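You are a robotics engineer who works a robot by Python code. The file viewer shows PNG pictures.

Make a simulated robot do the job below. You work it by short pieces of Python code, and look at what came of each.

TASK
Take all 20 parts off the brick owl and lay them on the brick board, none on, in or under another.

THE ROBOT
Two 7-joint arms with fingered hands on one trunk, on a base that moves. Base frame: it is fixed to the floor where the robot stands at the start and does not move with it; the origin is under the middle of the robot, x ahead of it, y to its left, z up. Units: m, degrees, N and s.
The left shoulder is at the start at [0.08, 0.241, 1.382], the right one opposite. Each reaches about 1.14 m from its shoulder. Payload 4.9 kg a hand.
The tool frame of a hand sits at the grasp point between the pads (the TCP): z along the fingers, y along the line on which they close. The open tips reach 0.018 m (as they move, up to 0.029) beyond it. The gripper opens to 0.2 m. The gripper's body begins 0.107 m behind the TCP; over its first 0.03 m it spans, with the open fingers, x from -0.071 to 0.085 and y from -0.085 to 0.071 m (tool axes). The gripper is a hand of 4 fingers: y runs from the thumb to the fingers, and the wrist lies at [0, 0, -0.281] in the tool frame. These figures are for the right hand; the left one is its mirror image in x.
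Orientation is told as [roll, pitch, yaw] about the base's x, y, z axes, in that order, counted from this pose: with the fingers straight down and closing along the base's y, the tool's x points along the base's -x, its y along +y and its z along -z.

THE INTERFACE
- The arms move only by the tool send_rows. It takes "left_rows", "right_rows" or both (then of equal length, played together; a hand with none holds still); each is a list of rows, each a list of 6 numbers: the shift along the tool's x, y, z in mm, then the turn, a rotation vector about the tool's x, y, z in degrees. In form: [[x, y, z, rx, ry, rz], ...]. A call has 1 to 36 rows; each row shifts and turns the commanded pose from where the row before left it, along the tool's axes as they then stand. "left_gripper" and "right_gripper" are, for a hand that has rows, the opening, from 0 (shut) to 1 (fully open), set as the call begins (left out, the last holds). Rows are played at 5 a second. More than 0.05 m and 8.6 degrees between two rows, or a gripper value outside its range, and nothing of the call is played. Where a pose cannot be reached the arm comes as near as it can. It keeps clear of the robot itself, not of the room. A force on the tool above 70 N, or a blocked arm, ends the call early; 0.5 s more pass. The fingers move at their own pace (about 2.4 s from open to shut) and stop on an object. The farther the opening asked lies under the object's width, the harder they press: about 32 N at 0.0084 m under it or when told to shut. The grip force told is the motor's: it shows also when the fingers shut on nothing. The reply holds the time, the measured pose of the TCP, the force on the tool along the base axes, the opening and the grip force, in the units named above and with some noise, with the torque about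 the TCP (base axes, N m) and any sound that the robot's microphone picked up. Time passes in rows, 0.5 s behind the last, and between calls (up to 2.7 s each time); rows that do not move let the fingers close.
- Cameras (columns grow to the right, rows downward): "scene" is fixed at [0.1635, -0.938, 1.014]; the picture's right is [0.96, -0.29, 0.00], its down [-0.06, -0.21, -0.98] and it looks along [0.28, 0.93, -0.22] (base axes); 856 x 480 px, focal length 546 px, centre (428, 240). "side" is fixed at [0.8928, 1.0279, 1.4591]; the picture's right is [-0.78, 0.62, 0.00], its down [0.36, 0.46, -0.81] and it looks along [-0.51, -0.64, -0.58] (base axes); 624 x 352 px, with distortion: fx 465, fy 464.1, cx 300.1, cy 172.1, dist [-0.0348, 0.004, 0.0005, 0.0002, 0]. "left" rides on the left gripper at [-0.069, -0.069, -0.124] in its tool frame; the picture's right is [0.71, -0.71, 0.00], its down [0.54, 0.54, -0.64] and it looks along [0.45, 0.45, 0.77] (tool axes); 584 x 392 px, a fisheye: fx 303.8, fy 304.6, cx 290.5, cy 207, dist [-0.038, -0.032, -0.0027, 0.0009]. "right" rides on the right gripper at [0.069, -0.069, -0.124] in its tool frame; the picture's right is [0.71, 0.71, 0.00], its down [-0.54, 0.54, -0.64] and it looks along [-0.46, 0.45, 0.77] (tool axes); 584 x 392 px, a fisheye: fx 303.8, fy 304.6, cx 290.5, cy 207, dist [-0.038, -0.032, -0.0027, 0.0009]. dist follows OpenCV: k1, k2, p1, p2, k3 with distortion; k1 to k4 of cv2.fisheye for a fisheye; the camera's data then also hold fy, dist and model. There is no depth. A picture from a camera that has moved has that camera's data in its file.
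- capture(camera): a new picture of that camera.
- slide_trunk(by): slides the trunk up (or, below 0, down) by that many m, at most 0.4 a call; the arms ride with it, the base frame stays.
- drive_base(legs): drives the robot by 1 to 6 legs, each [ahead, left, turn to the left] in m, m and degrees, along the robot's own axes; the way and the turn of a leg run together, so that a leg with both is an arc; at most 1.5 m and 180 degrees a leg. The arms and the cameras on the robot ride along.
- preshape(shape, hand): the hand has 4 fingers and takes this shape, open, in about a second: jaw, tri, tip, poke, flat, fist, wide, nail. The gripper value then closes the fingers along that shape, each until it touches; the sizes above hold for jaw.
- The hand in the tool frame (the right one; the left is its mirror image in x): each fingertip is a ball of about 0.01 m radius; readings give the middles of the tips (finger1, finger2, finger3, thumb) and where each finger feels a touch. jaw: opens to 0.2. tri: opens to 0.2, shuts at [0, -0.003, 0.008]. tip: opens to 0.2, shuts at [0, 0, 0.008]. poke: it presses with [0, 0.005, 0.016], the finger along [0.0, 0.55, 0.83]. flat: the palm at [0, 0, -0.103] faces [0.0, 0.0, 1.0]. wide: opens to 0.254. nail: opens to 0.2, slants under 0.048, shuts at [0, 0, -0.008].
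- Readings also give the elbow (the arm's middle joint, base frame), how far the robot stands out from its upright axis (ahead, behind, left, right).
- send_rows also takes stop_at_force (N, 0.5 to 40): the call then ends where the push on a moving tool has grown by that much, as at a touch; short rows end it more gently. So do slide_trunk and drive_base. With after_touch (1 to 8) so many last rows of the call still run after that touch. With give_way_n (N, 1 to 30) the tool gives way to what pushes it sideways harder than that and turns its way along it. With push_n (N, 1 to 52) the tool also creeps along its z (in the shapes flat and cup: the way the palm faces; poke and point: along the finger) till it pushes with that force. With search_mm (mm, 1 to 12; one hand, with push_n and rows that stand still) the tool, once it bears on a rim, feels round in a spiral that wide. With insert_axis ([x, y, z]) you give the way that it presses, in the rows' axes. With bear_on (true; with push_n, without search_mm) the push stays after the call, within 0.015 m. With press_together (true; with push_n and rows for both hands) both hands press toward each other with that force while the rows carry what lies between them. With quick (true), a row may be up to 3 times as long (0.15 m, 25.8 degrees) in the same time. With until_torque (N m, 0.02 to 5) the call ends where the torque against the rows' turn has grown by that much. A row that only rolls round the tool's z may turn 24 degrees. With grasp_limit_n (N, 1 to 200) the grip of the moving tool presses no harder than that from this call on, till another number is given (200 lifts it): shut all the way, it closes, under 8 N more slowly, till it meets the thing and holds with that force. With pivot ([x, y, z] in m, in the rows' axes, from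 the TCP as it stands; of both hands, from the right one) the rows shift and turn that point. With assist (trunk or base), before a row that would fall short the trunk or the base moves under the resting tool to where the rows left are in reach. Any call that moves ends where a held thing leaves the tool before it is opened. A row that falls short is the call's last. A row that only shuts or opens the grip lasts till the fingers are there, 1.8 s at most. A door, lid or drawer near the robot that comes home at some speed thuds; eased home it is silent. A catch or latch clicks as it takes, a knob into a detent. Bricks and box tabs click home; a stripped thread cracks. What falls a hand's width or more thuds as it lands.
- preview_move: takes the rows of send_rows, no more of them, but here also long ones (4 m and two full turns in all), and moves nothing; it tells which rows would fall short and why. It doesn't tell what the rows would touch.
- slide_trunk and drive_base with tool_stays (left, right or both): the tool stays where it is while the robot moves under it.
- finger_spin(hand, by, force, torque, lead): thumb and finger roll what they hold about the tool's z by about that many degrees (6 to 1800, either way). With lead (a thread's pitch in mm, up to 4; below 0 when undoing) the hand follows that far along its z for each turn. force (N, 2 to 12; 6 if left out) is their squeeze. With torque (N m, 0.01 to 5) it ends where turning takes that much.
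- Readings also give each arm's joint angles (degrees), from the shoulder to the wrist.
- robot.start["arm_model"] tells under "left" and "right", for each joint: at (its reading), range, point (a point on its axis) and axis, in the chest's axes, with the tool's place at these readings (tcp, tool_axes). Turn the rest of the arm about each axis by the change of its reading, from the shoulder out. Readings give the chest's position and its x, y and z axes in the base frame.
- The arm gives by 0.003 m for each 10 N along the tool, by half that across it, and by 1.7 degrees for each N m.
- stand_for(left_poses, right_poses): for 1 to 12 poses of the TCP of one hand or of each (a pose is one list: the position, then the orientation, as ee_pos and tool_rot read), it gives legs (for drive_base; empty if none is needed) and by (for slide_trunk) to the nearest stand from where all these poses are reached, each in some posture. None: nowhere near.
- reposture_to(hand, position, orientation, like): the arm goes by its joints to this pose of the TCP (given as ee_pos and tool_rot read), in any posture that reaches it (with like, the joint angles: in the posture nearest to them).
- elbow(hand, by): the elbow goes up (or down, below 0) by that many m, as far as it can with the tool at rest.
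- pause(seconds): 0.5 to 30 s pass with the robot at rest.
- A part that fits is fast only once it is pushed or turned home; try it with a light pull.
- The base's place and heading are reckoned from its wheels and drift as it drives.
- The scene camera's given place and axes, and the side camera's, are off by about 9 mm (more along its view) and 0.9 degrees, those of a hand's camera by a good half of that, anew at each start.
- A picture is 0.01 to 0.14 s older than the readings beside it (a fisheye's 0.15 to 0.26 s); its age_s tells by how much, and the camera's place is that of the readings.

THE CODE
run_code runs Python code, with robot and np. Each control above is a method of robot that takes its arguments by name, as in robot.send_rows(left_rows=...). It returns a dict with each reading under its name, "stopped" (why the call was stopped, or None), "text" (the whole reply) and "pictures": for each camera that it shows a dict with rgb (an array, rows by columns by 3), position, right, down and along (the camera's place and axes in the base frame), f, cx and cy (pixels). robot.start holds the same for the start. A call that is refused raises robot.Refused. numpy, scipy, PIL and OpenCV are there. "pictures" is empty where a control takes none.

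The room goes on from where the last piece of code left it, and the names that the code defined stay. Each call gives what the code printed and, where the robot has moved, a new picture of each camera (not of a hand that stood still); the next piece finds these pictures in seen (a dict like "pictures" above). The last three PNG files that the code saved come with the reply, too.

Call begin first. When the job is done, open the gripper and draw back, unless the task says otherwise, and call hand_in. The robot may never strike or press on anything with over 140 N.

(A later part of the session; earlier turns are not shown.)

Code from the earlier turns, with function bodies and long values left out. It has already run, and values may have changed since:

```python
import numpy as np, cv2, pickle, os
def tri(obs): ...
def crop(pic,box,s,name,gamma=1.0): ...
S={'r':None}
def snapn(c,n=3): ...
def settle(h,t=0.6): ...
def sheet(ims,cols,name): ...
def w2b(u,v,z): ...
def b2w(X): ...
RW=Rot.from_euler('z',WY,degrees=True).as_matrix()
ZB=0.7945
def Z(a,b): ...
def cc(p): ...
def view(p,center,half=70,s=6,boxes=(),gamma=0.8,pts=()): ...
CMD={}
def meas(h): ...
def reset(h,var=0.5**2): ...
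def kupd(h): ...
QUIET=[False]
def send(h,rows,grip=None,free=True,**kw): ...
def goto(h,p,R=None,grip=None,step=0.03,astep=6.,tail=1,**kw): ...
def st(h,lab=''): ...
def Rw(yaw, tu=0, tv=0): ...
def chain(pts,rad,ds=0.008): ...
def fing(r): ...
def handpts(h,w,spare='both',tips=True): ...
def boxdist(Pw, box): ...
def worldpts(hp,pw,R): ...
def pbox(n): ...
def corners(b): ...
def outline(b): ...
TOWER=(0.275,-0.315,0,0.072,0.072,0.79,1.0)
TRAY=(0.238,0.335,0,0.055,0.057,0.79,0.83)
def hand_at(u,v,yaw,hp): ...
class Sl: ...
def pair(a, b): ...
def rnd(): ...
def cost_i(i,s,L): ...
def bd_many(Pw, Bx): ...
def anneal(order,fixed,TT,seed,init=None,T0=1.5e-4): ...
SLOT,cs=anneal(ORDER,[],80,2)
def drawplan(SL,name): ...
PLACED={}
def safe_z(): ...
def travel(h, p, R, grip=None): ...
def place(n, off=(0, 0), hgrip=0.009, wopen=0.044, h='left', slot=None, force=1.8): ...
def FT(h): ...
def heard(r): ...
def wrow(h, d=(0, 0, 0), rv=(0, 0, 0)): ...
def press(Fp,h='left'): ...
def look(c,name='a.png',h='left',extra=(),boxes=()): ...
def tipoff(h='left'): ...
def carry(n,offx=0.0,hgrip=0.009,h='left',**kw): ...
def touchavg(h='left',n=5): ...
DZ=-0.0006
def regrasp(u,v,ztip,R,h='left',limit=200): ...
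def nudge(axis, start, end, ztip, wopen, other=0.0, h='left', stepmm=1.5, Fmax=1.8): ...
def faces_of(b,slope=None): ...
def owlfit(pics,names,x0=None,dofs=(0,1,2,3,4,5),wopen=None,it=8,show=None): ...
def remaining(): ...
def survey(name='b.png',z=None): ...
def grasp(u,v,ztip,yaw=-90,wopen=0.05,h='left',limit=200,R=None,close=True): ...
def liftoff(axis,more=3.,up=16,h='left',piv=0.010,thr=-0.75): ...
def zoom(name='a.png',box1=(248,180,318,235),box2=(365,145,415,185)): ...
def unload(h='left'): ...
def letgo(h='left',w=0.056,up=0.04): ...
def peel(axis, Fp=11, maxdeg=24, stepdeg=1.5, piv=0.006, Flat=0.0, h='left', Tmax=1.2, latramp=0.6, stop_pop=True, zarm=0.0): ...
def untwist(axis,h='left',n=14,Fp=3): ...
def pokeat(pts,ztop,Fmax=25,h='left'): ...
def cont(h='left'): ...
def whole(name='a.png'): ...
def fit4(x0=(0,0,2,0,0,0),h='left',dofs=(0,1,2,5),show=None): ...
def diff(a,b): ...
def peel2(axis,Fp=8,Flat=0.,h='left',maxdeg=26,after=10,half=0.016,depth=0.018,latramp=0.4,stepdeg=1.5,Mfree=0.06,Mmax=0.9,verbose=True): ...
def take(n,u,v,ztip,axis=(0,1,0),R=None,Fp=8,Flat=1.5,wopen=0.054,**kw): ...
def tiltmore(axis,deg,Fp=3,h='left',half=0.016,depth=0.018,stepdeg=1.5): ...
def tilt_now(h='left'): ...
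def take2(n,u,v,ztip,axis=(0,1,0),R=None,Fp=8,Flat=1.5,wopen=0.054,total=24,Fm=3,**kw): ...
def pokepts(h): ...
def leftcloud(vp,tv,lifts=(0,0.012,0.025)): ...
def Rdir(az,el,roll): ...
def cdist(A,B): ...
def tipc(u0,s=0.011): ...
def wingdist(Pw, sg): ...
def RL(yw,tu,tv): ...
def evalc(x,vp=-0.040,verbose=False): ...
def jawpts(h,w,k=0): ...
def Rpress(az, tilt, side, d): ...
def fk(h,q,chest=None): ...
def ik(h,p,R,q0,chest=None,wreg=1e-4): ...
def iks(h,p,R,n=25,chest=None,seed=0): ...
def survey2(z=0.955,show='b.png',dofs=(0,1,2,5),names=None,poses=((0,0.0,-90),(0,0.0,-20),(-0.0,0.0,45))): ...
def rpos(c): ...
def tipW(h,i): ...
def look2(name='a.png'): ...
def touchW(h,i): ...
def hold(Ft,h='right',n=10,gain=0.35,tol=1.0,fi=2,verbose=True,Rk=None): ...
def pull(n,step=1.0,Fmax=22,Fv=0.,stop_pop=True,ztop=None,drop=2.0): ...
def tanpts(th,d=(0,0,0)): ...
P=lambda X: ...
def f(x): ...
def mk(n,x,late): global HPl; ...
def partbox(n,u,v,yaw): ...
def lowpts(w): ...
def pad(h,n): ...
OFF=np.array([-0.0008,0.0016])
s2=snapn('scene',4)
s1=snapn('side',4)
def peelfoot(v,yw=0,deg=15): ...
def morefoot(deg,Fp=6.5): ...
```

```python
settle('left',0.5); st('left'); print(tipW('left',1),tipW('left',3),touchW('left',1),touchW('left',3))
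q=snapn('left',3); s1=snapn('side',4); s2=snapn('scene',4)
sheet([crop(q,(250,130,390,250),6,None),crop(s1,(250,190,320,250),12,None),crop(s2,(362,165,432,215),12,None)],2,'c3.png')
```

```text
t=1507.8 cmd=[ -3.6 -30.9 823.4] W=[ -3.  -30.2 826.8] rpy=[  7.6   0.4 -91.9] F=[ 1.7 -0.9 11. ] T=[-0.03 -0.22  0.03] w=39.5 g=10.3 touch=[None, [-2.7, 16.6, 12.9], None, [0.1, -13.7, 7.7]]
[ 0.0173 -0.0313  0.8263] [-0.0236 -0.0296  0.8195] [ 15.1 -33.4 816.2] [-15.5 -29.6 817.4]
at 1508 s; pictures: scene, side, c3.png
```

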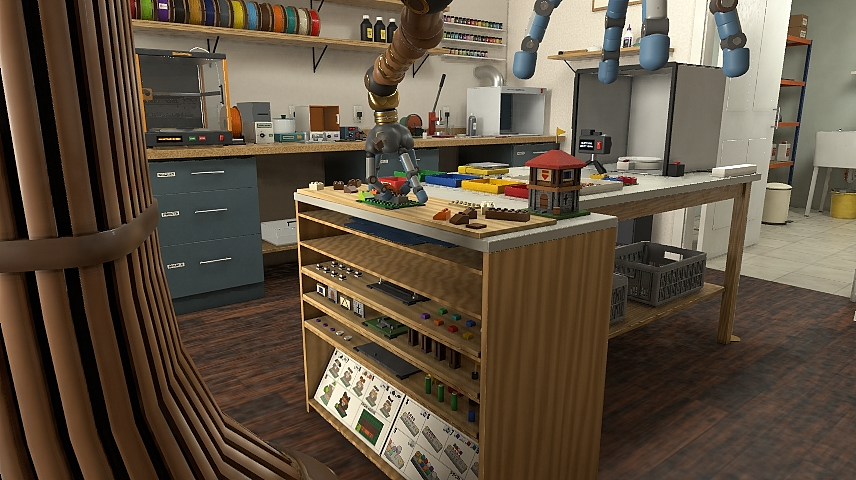

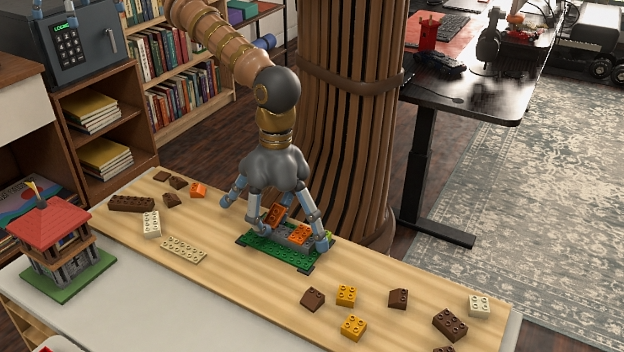

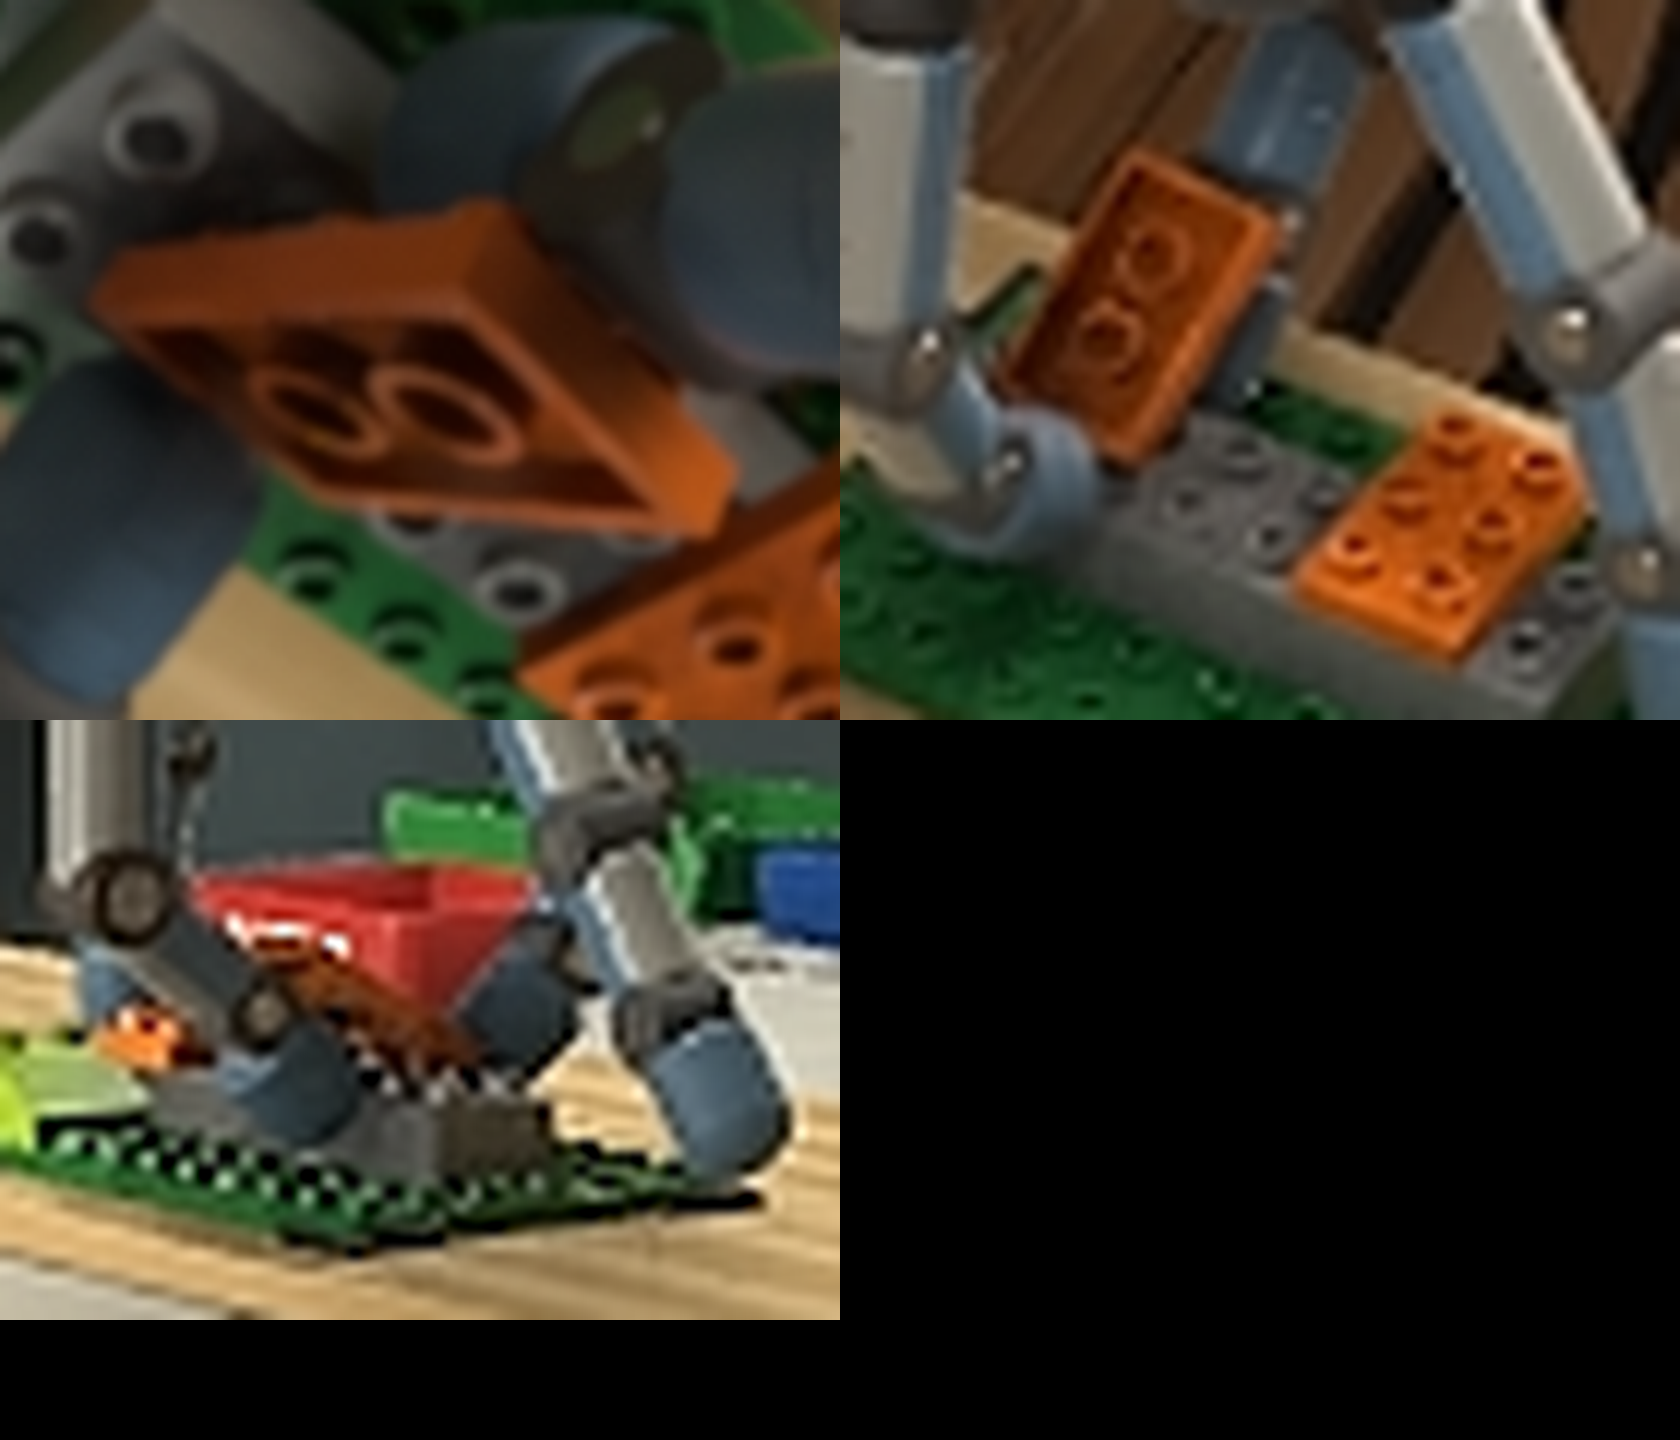

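```python
L=np.array([(92,303),(325,502),(712,537),(478,290)])/6+[249.5,129.5]; Sd=(np.array([(1000,385),(1125,470),(1270,222),(1130,152)])-[840,0])/12+[249.5,189.5]
cq,cs_=cc(q),cc(s1)
X=[]
for a,b in zip(L,Sd):
    x,e=tri([(cq,a),(cs_,b)]); X.append(b2w(x)); print(np.round(b2w(x)*1000,1),np.round(e,1))
X=np.array(X); print(np.linalg.norm(X-np.roll(X,1,0),axis=1))
```

```text
[  4.9 -46.7 826.9] [3.1 0.8]
[  9.7 -15.9 825.9] [0.3 0.1]
[-30.6 -12.3 852.5] [0.8 0.2]
[-33.6 -42.7 852.6] [0.8 0.2]
[0.0465 0.0312 0.0484 0.0306]
at 1508 s; pictures: none, as the robot has not moved
```

```python
QUIET[0]=True
r=send('left',[wrow('left',(0.6,0,1.2))]*3+[[0]*6]*2,free=False); st('left',str(heard(r)))
r=send('left',[[0]*6]*3,grip=0.036/0.2,free=False); st('left',str(heard(r))); print(tipW('left',1),tipW('left',3))
QUIET[0]=False
def shot3(name):
    settle('left',0.5); q=snapn('left',2); s1=snapn('side',3); s2=snapn('scene',3)
    sheet([crop(q,(240,120,400,260),4,None),crop(s1,(250,180,330,250),8,None),crop(s2,(357,155,437,225),8,None)],3,name); return q,s1
shot3('c4.png')
```

```text
[] t=1509.0 cmd=[ -1.8 -30.9 827. ] W=[ -3.  -29.6 827.7] rpy=[  7.3   0.4 -91.9] F=[-0.6 -0.5  4.9] T=[-0.   -0.04  0.02] w=36.5 g=10.2 touch=[None, [-1.0, 17.0, 13.3], None, [-0.1, -15.0, 7.8]]
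[] t=1511.0 cmd=[ -1.8 -30.9 827. ] W=[ -3.1 -30.  827.7] rpy=[  7.1   0.3 -91.9] F=[-0.8 -0.5  0.6] T=[-0.01  0.03 -0.01] w=37.0 g=5.3 touch=None
[ 0.0202 -0.0304  0.8261] [-0.0261 -0.0288  0.817 ]
at 1512 s; pictures: scene, left, side, c4.png
```

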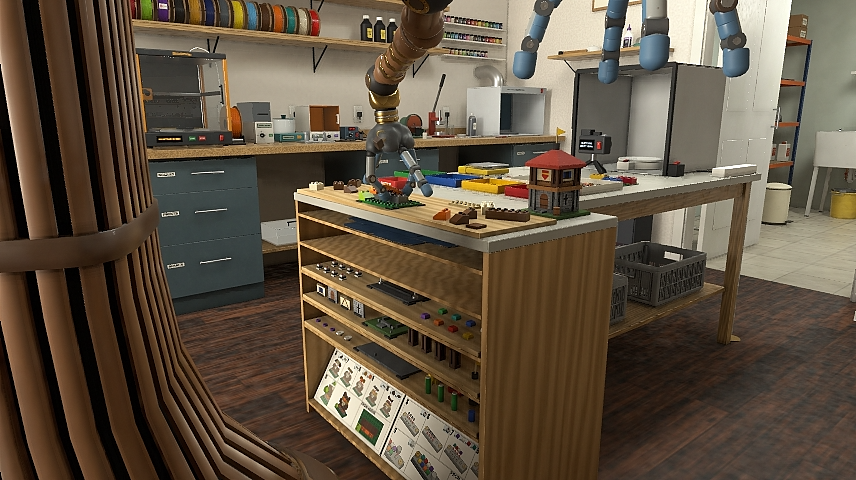

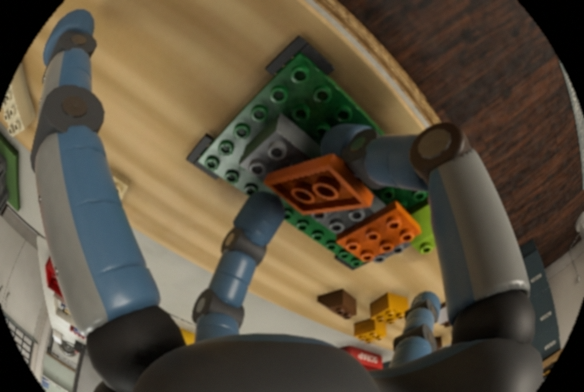

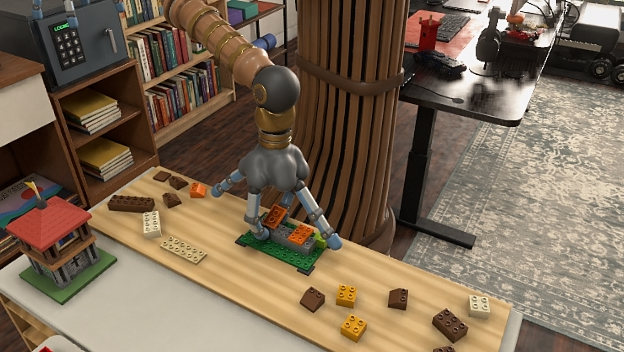

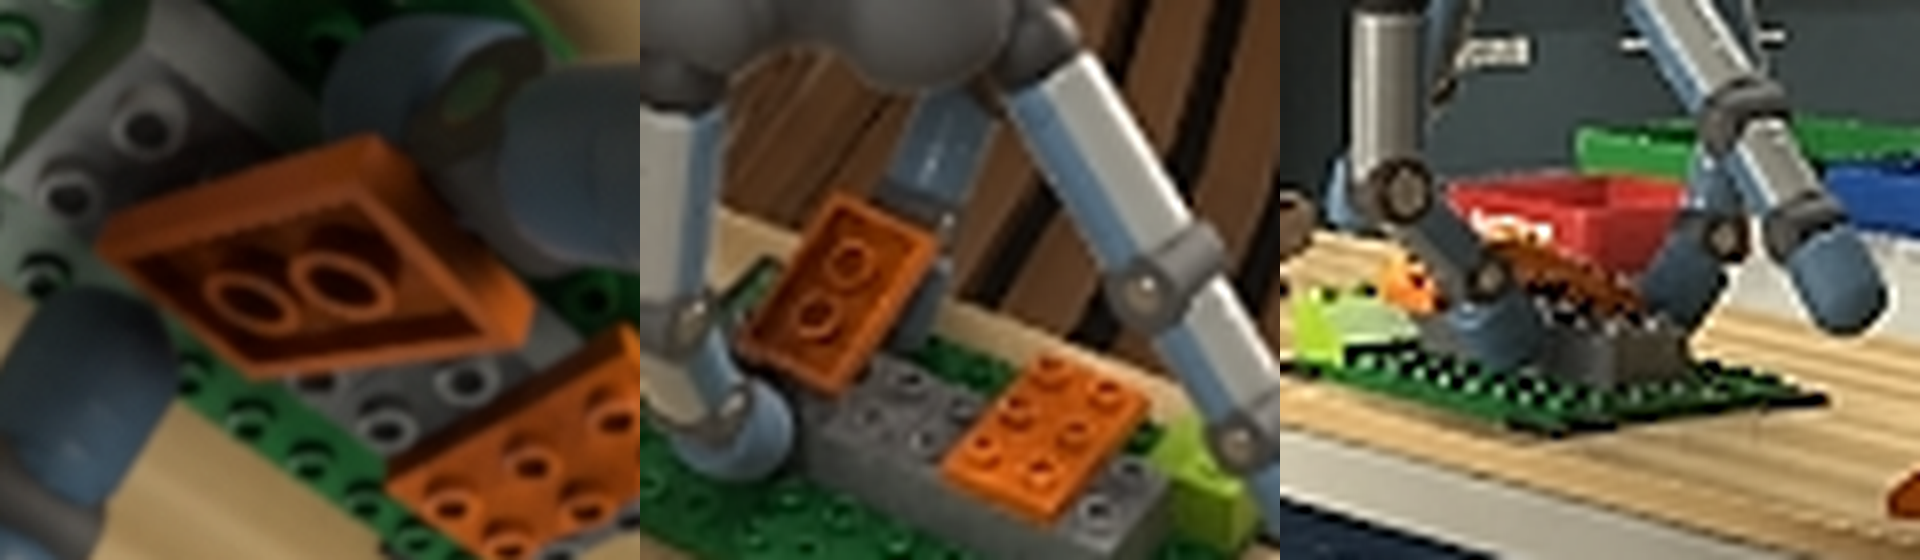

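```python
reset('left')
r=goto('left',w2b(-0.001,-0.030,0.838),RL(-4,-3,0),step=0.0012,stop_at_force=3); st('left',str(heard(r)))
r=goto('left',w2b(0.003,-0.030,0.8455),RL(-5,0,0),step=0.0012,stop_at_force=3); st('left',str(heard(r))); print(tipW('left',1),tipW('left',3))
q,s1=shot3('c5.png')
```

```text
[] t=1514.2 cmd=[ -1.1 -30.  837.2] W=[ -1.3 -29.9 836.3] rpy=[  3.    0.2 -94. ] F=[ 1.1  0.9 -0.5] T=[-0.01  0.04  0.02] w=36.1 g=0.0 touch=None
[] t=1516.1 cmd=[  3.  -30.5 845.1] W=[  2.9 -31.4 844.2] rpy=[  0.6   0.1 -94.9] F=[ 0.2  0.  -0.3] T=[0.   0.01 0.  ] w=36.1 g=0.1 touch=None
[ 0.0312 -0.034   0.8358] [-0.0251 -0.0291  0.8358]
at 1517 s; pictures: scene, left, side, c5.png
```

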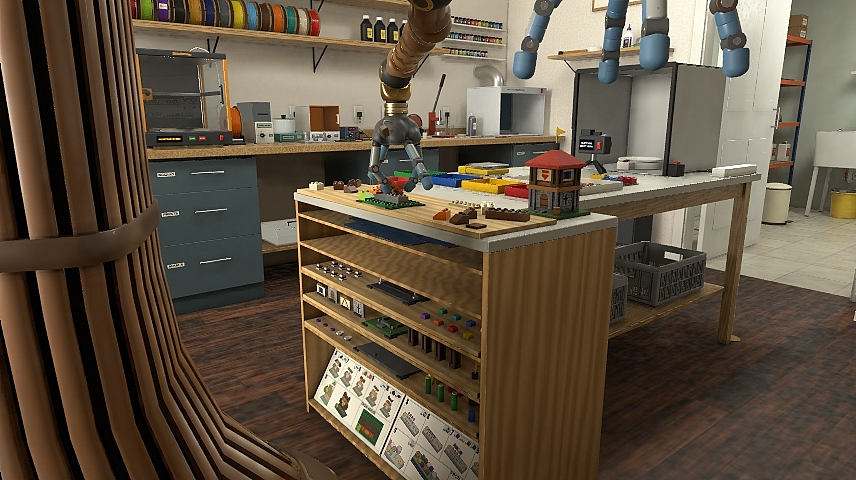

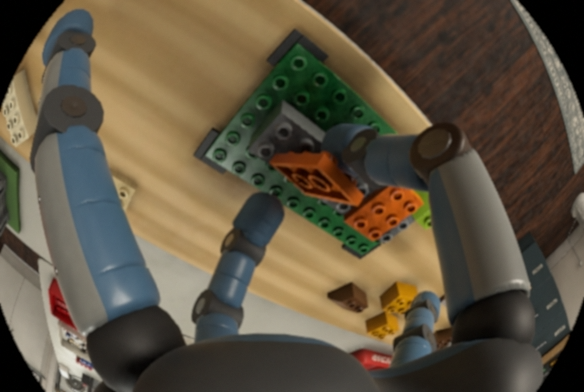

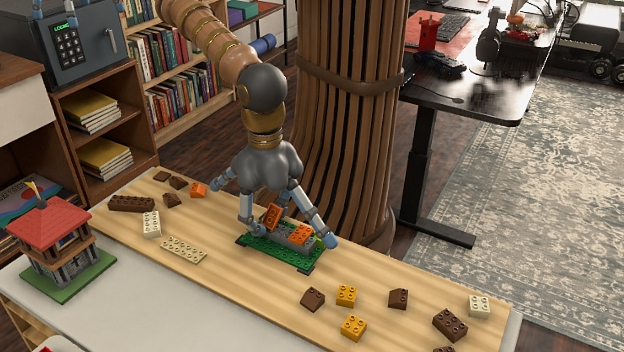

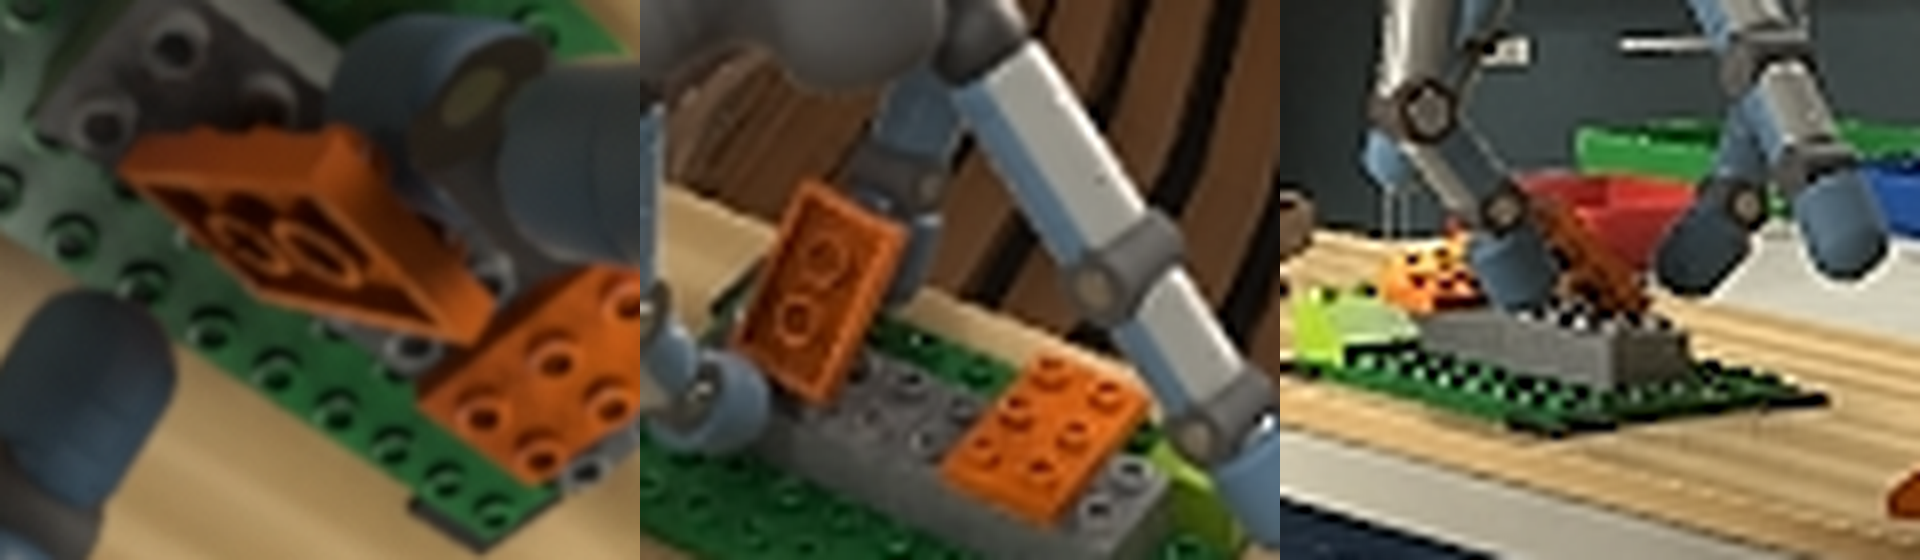

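```python
r=goto('left',w2b(0.0055,-0.0305,0.850),RL(-5,0,0),step=0.0012,stop_at_force=3); st('left',str(heard(r)))
for w in (0.028,0.020,0.013):
    r=send('left',[[0]*6]*2,grip=w/0.2,grasp_limit_n=5,free=False); st('left',str(heard(r)))
q,s1=shot3('c6.png')
```

```text
[] t=1518.0 cmd=[  5.4 -30.5 849.8] W=[  5.  -30.3 849.3] rpy=[  0.3  -0.2 -95. ] F=[ 0.1 -0.3 -0.1] T=[ 0.02  0.02 -0.01] w=36.1 g=0.1 touch=None
[] t=1520.1 cmd=[  5.4 -30.5 849.8] W=[  5.  -30.3 849.3] rpy=[  0.2  -0.2 -95. ] F=[ 0.2 -0.   0.1] T=[ 0.03 -0.   -0.04] w=27.1 g=0.1 touch=None
[] t=1522.5 cmd=[  5.4 -30.5 849.8] W=[  5.  -30.3 849.3] rpy=[  0.2  -0.2 -95. ] F=[ 0.   0.  -0.1] T=[-0.04 -0.01 -0.03] w=20.7 g=0.1 touch=None
[] t=1524.0 cmd=[  5.4 -30.5 849.8] W=[  5.1 -30.3 849.4] rpy=[  0.3  -0.2 -95. ] F=[ 0.  -0.2  0.2] T=[-0.02 -0.03  0.01] w=13.6 g=4.5 touch=[None, [0.6, 5.7, 10.0], None, [1.2, -5.6, 5.8]]
at 1525 s; pictures: scene, left, side, c6.png
```

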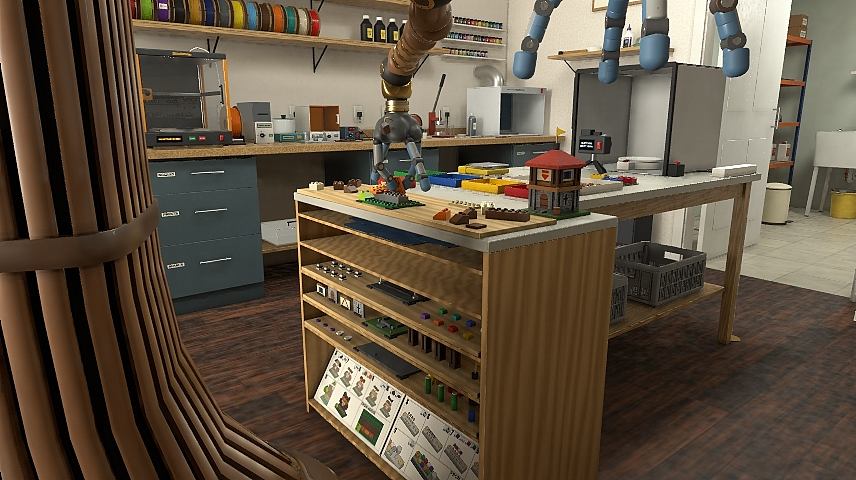

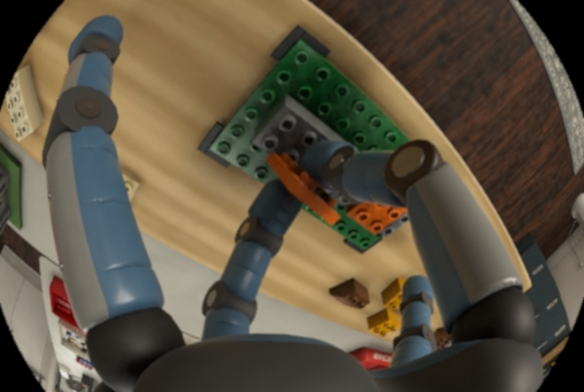

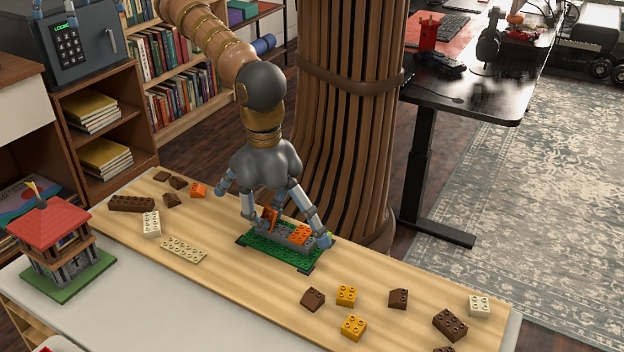

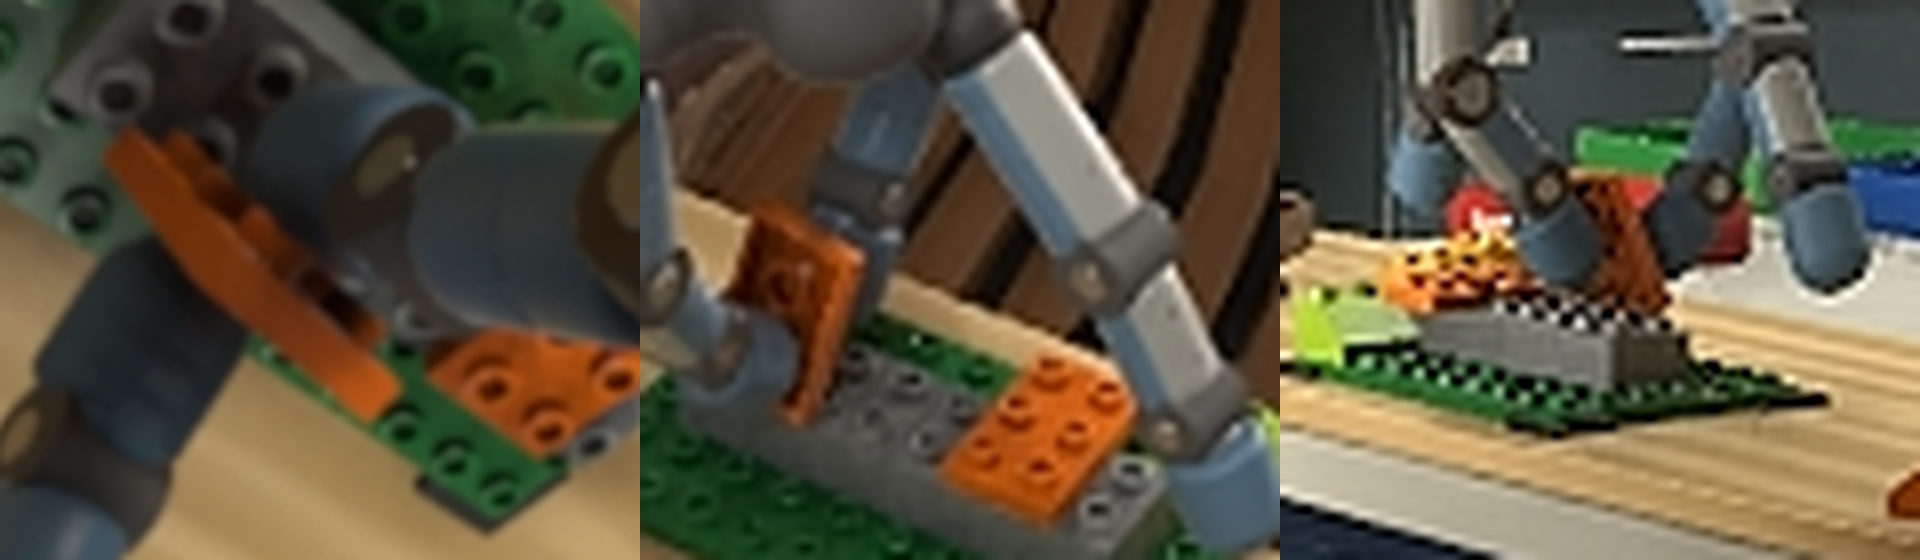

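```python
r=send('left',[[0]*6]*3,grip=0.0,grasp_limit_n=7,free=False); st('left',str(heard(r)))
r=goto('left',CMD['left']['p']+[0,0,0.014],step=0.002); st('left',str(heard(r)))
r=goto('left',w2b(0.02,-0.03,0.875),step=0.004); st('left',str(heard(r)))
q,s1=shot3('c7.png')
```

```text
[] t=1525.6 cmd=[  5.4 -30.5 849.8] W=[  5.4 -30.  849.4] rpy=[  0.2  -0.2 -95. ] F=[0.1 0.4 0. ] T=[ 0.03 -0.    0.04] w=13.4 g=6.9 touch=[None, [0.2, 6.2, 7.6], None, [1.3, -6.2, 6.2]]
[] t=1527.6 cmd=[  5.5 -30.5 863.7] W=[  5.8 -30.9 863.5] rpy=[  0.3  -0.2 -95. ] F=[ 0.1 -0.6  0.9] T=[ 0.01 -0.01 -0.02] w=13.4 g=7.1 touch=[None, [-0.1, 5.7, 7.4], None, [0.8, -5.7, 5.6]]
[] t=1529.0 cmd=[ 20.  -30.1 874.8] W=[ 20.1 -30.6 874. ] rpy=[  0.2  -0.3 -95. ] F=[-0.4  0.5  0.2] T=[ 0.    0.   -0.02] w=13.4 g=6.8 touch=[None, [-0.1, 5.8, 7.5], None, [0.2, -6.6, 5.7]]
at 1530 s; pictures: scene, left, side, c7.png
```

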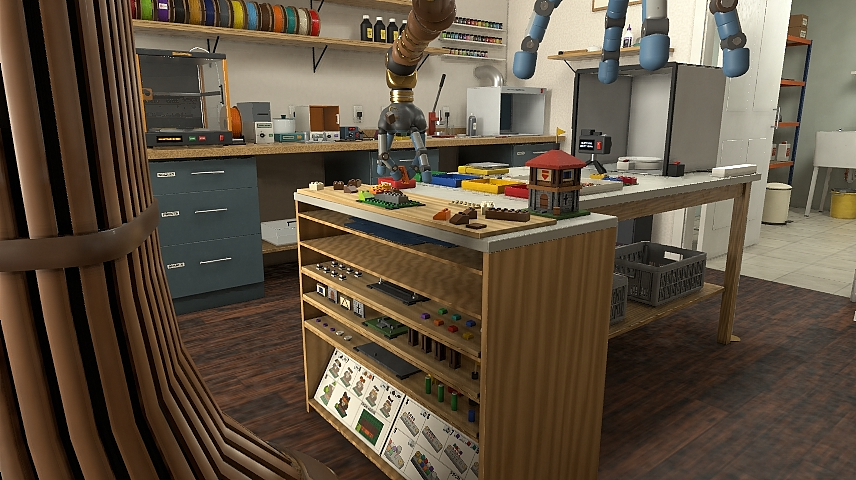

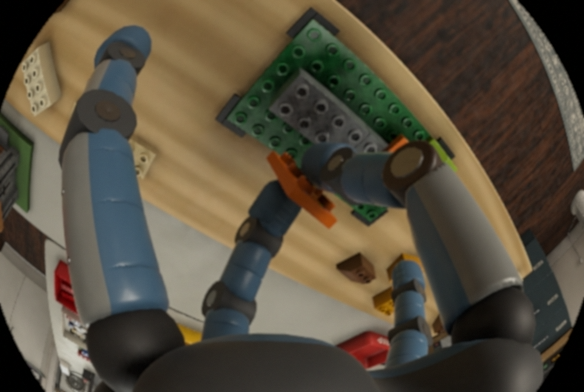

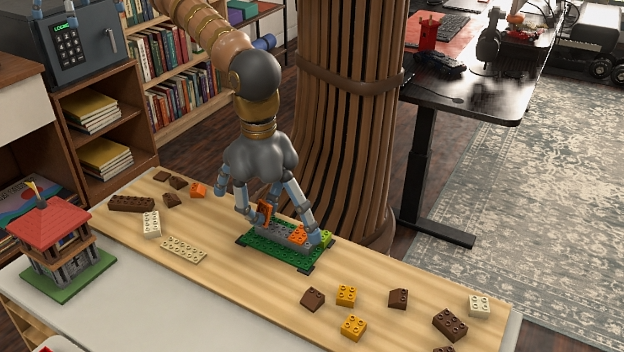

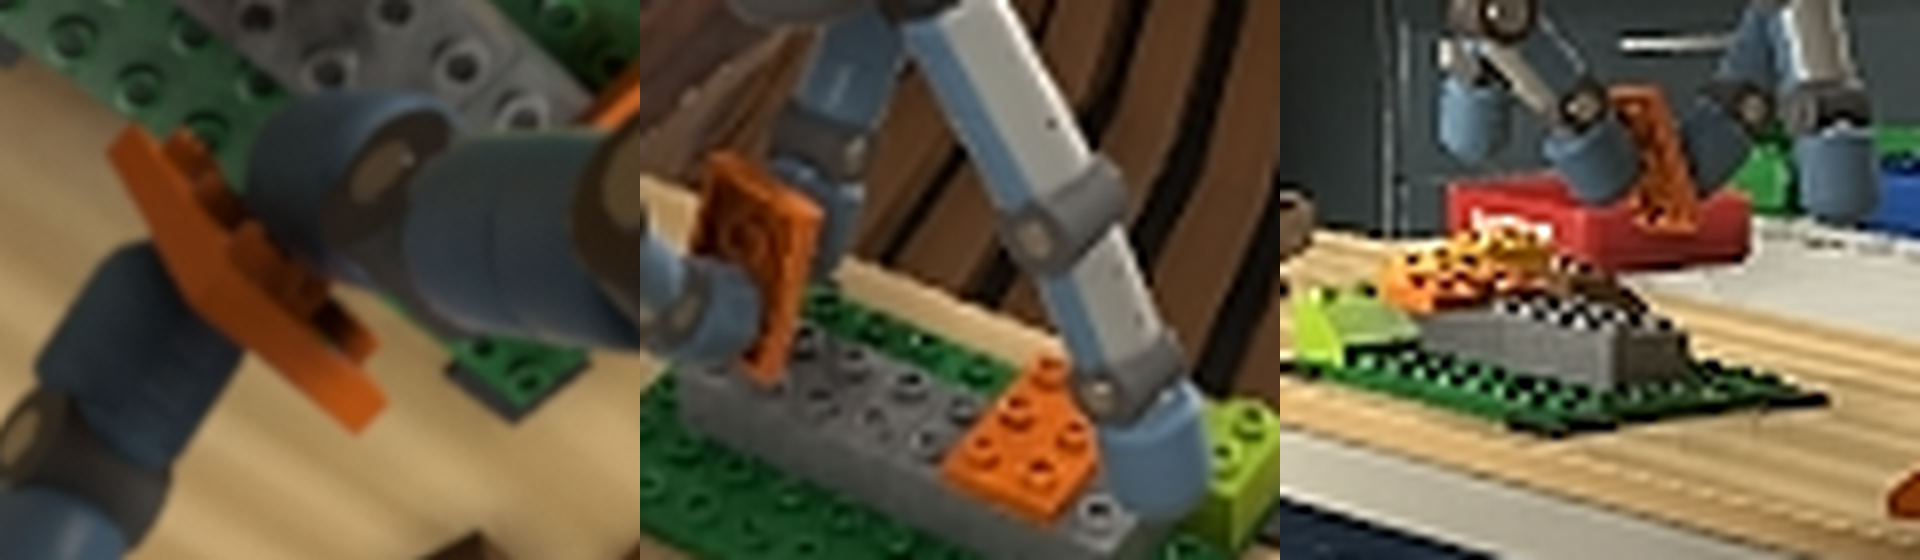

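```python
BX=np.array([partbox(n,*PLACED[n]) for n in PLACED]+[TOWER,TRAY,(0,0,0,0.055,0.087,0.79,0.83)])
h1=handpts('left',0.014); h2=handpts('left',0.03)
def topcheck(u,v,yaw):
    R=Rw(yaw); d=(RW.T@R)[:,1]; P=np.array([u,v,ZB+0.027])-d*0.026
    cl=np.vstack([worldpts(h1,P-d*0.007,R),worldpts(h2,P+d*0.015,R),worldpts(h2,P+d*0.04,R)])
    b=partbox('footR',u,v,yaw); o=outline((u,v,yaw,0.018,0.032,0,0))
    return bd_many(cl[None],BX).min(),bd_many(o[None],BX).min()
for u,v,y in [(0.069,-0.189,-4),(0.065,-0.18,0),(0.062,-0.175,5),(0.06,-0.17,-10),(0.027,-0.368,22),(0.0,-0.18,0)]: print(u,v,y,np.round(np.array(topcheck(u,v,y))*1000,1))
```

```text
0.069 -0.189 -4 [-1.1 21.7]
0.065 -0.18 0 [16.1 27.8]
0.062 -0.175 5 [15.6 28.6]
0.06 -0.17 -10 [ 3.9 27.5]
0.027 -0.368 22 [12.7 19.1]
0.0 -0.18 0 [-1.4 23.8]
at 1530 s; pictures: none, as the robot has not moved
```

```python
u_,v_=0.065,-0.213; R=Rw(0)
travel('left',w2b(u_,v_,ZB+0.03),R)
goto('left',w2b(u_,v_,ZB+0.06),R,step=0.012)
r=goto('left',w2b(u_,v_,ZB+0.034),R,step=0.005,stop_at_force=2); st('left',str(r['stopped']))
QUIET[0]=True
r=send('left',[[0,0,1,0,0,0]]*12,stop_at_force=1.2); st('left','down '+str(bool(r['stopped'])))
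QUIET[0]=False
def shot4(c,name):
    settle('left',0.5); q=snapn('left',2); s1=snapn('side',3); s2=snapn('scene',3)
    sheet([view(q,w2b(*c),75,4),view(s1,w2b(*c),40,7.5),view(s2,w2b(*c),40,7.5)],3,name); return q,s1
if r['stopped']:
    r=send('left',[[0]*6]*3,grip=0.019/0.2,free=False); st('left','open')
    r=goto('left',CMD['left']['p']+RW@[0,0.016,0.0005],step=0.0015); st('left',str(heard(r)))
shot4((0.065,-0.195,0.81),'c8.png')
```

```text
None t=1537.0 cmd=[  65.  -213.2  828.4] W=[  65.1 -213.7  828.3] rpy=[ 0.2  0.  -0.2] F=[ 0.4 -0.4  0.1] T=[-0.01  0.01  0.04] w=13.6 g=7.3 touch=[None, [1.1, 5.6, 7.9], None, [1.3, -6.0, 5.5]]
down True t=1539.6 cmd=[  66.6 -213.8  820.7] W=[  66.6 -213.8  820.7] rpy=[ 0.2  0.  -0.2] F=[-0.8 -0.1 -0.2] T=[-0.01  0.03  0.01] w=12.9 g=6.8 touch=[None, [1.0, 5.3, 8.1], None, [1.3, -6.9, 5.3]]
open t=1541.1 cmd=[  66.6 -213.8  820.7] W=[  66.6 -213.8  820.7] rpy=[ 0.2  0.  -0.2] F=[0.  0.1 0.1] T=[ 0.02 -0.03  0.  ] w=18.7 g=0.1 touch=None
[] t=1543.9 cmd=[  65.9 -197.6  821. ] W=[  65.1 -197.5  820.7] rpy=[ 0.1  0.  -0.2] F=[ 0.7 -0.6  0.1] T=[-0.01  0.01  0.  ] w=18.9 g=0.0 touch=None
at 1544 s; pictures: scene, left, side, c8.png
```

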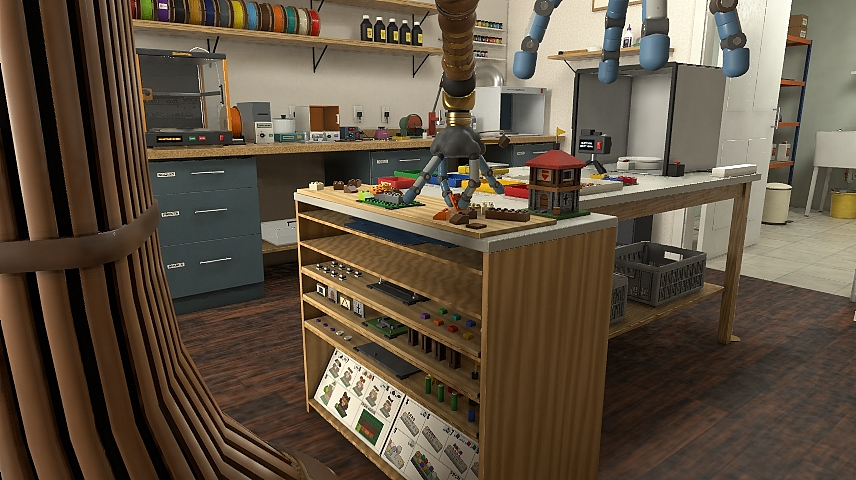

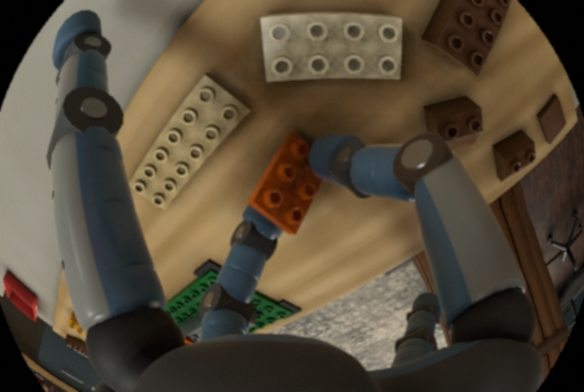

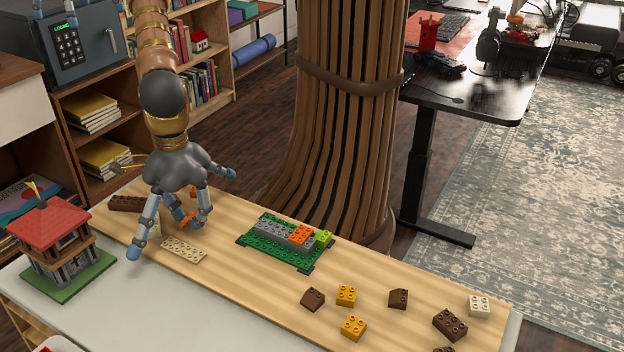

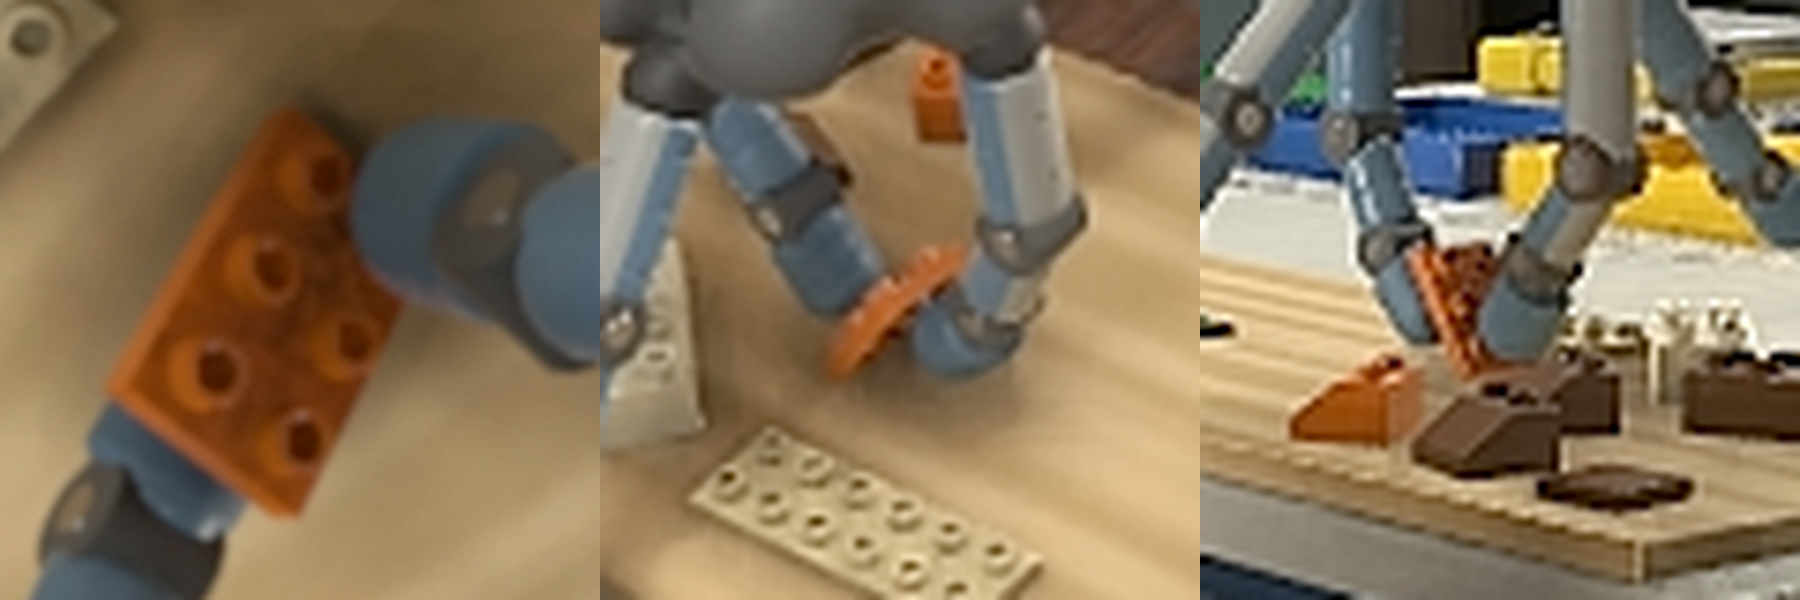

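```python
goto('left',CMD['left']['p']+RW@[0,0.002,-0.004],step=0.0015)
for w in (0.026,0.033,0.040,0.047):
    r=send('left',[wrow('left',(0,1.0,0))]*4,grip=w/0.2); print(heard(r))
r=send('left',[wrow('left',(0,1.0,0))]*3); st('left',str(heard(r)))
goto('left',CMD['left']['p']+[0,0,0.03],step=0.006); goto('left',w2b(0.065,-0.18,0.885),step=0.015)
q,s1=shot4((0.065,-0.18,0.80),'c9.png'); PLACED['footR']=np.array([0.065,-0.181,0.])
```

```text
[]
[]
[]
[]
[] t=1550.6 cmd=[  65.3 -176.   816.6] W=[  65.3 -176.   816.3] rpy=[ 0.1 -0.  -0.3] F=[-0.5 -0.8  0.1] T=[-0.02 -0.    0.02] w=45.9 g=0.0 touch=None
at 1554 s; pictures: scene, left, side, c9.png
```

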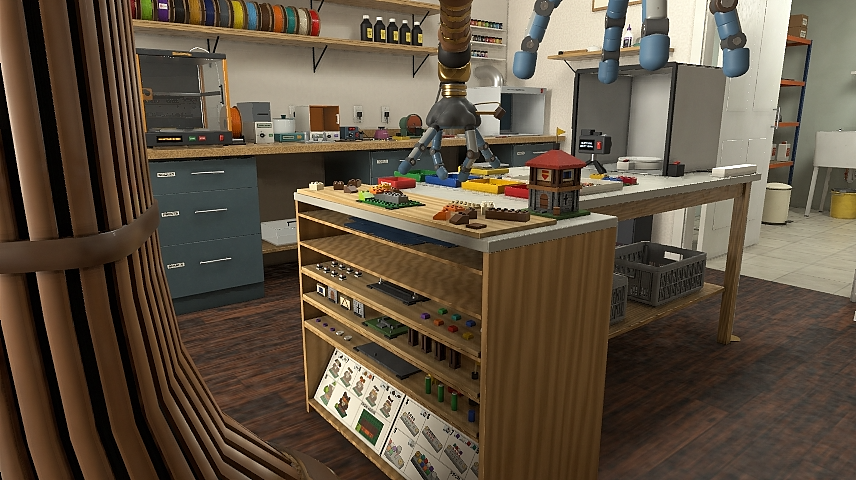

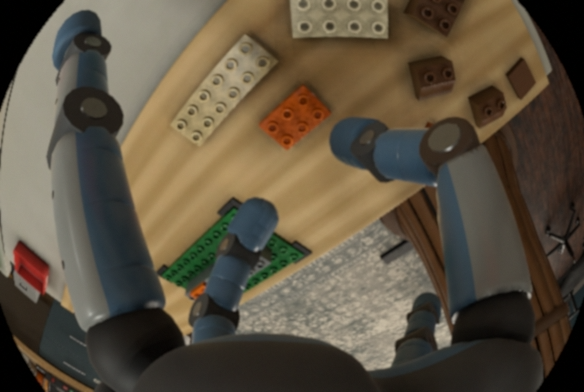

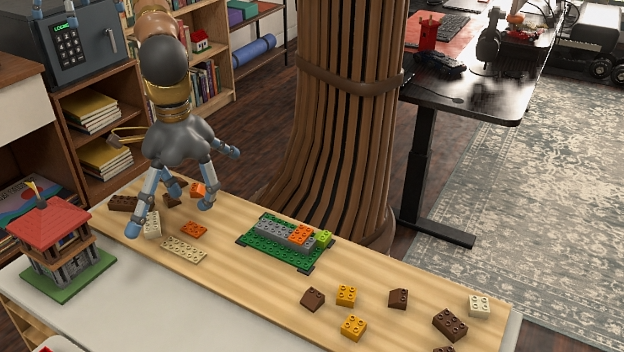

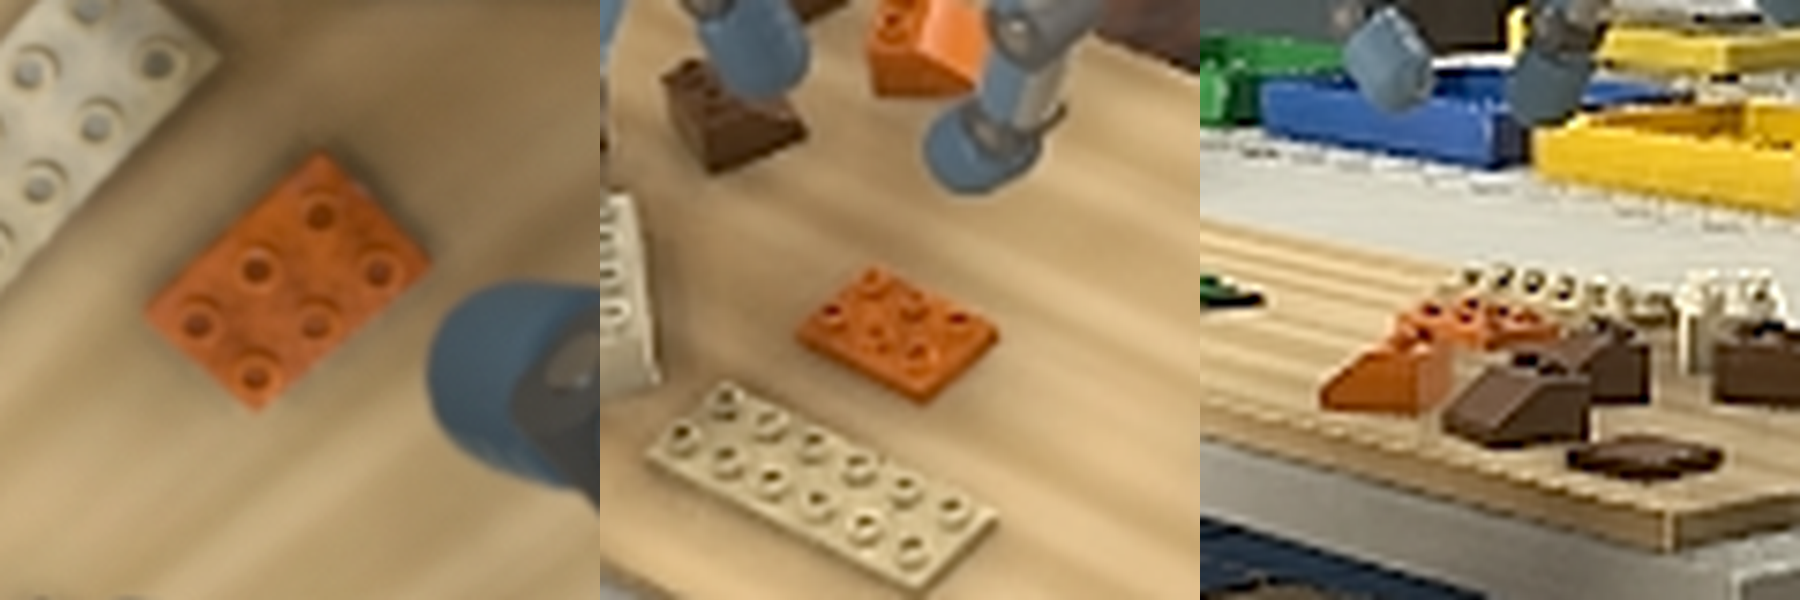

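```python
SLOT['footL']=np.array([0.027,-0.368,22.6])
send('left',[[0]*6]*3,grip=0.6)
x=survey2(z=0.895,show=None,poses=((0,0,0),(0,0.0,-90)))
OFF=x[:2]/1000
def contacts(n=5):
    o=[]
    for i in range(n):
        settle('left',0.5); a,b=touchW('left',1),touchW('left',3)
        if a is not None and b is not None: o.append(np.r_[a,b])
    return np.round(np.mean(o,0),1)
if grasp(-0.008+OFF[0],0.031+OFF[1],Z(1,0)+0.0036,R=RL(0,2,0),wopen=0.062,limit=18): print(contacts(),'seam',(Z(1,0)+DZ)*1000)
```

```text
owl [-1.    0.41  1.14  0.    0.    0.12]
at t=1569.2 cmd=[ -8.7  31.3 828.7] W=[ -7.9  30.7 828.6] rpy=[ -2.    0.1 -89.9] F=[ 0.4  0.3 -0.1] T=[-0.03  0.   -0.01] w=62.2 g=0.1 touch=None
shut t=1571.1 cmd=[ -8.7  31.3 828.7] W=[ -7.9  30.7 828.4] rpy=[ -2.    0.1 -89.9] F=[-0.2 -0.1  0.1] T=[-0.01 -0.04 -0.03] w=44.6 g=17.7 touch=[None, [0.5, 24.7, 7.6], None, [-0.2, -24.4, 6.8]]
[ 16.   30.8 819.8 -32.4  30.7 822.3] seam 817.9607185581394
at 1574 s; pictures: scene, left, side
```

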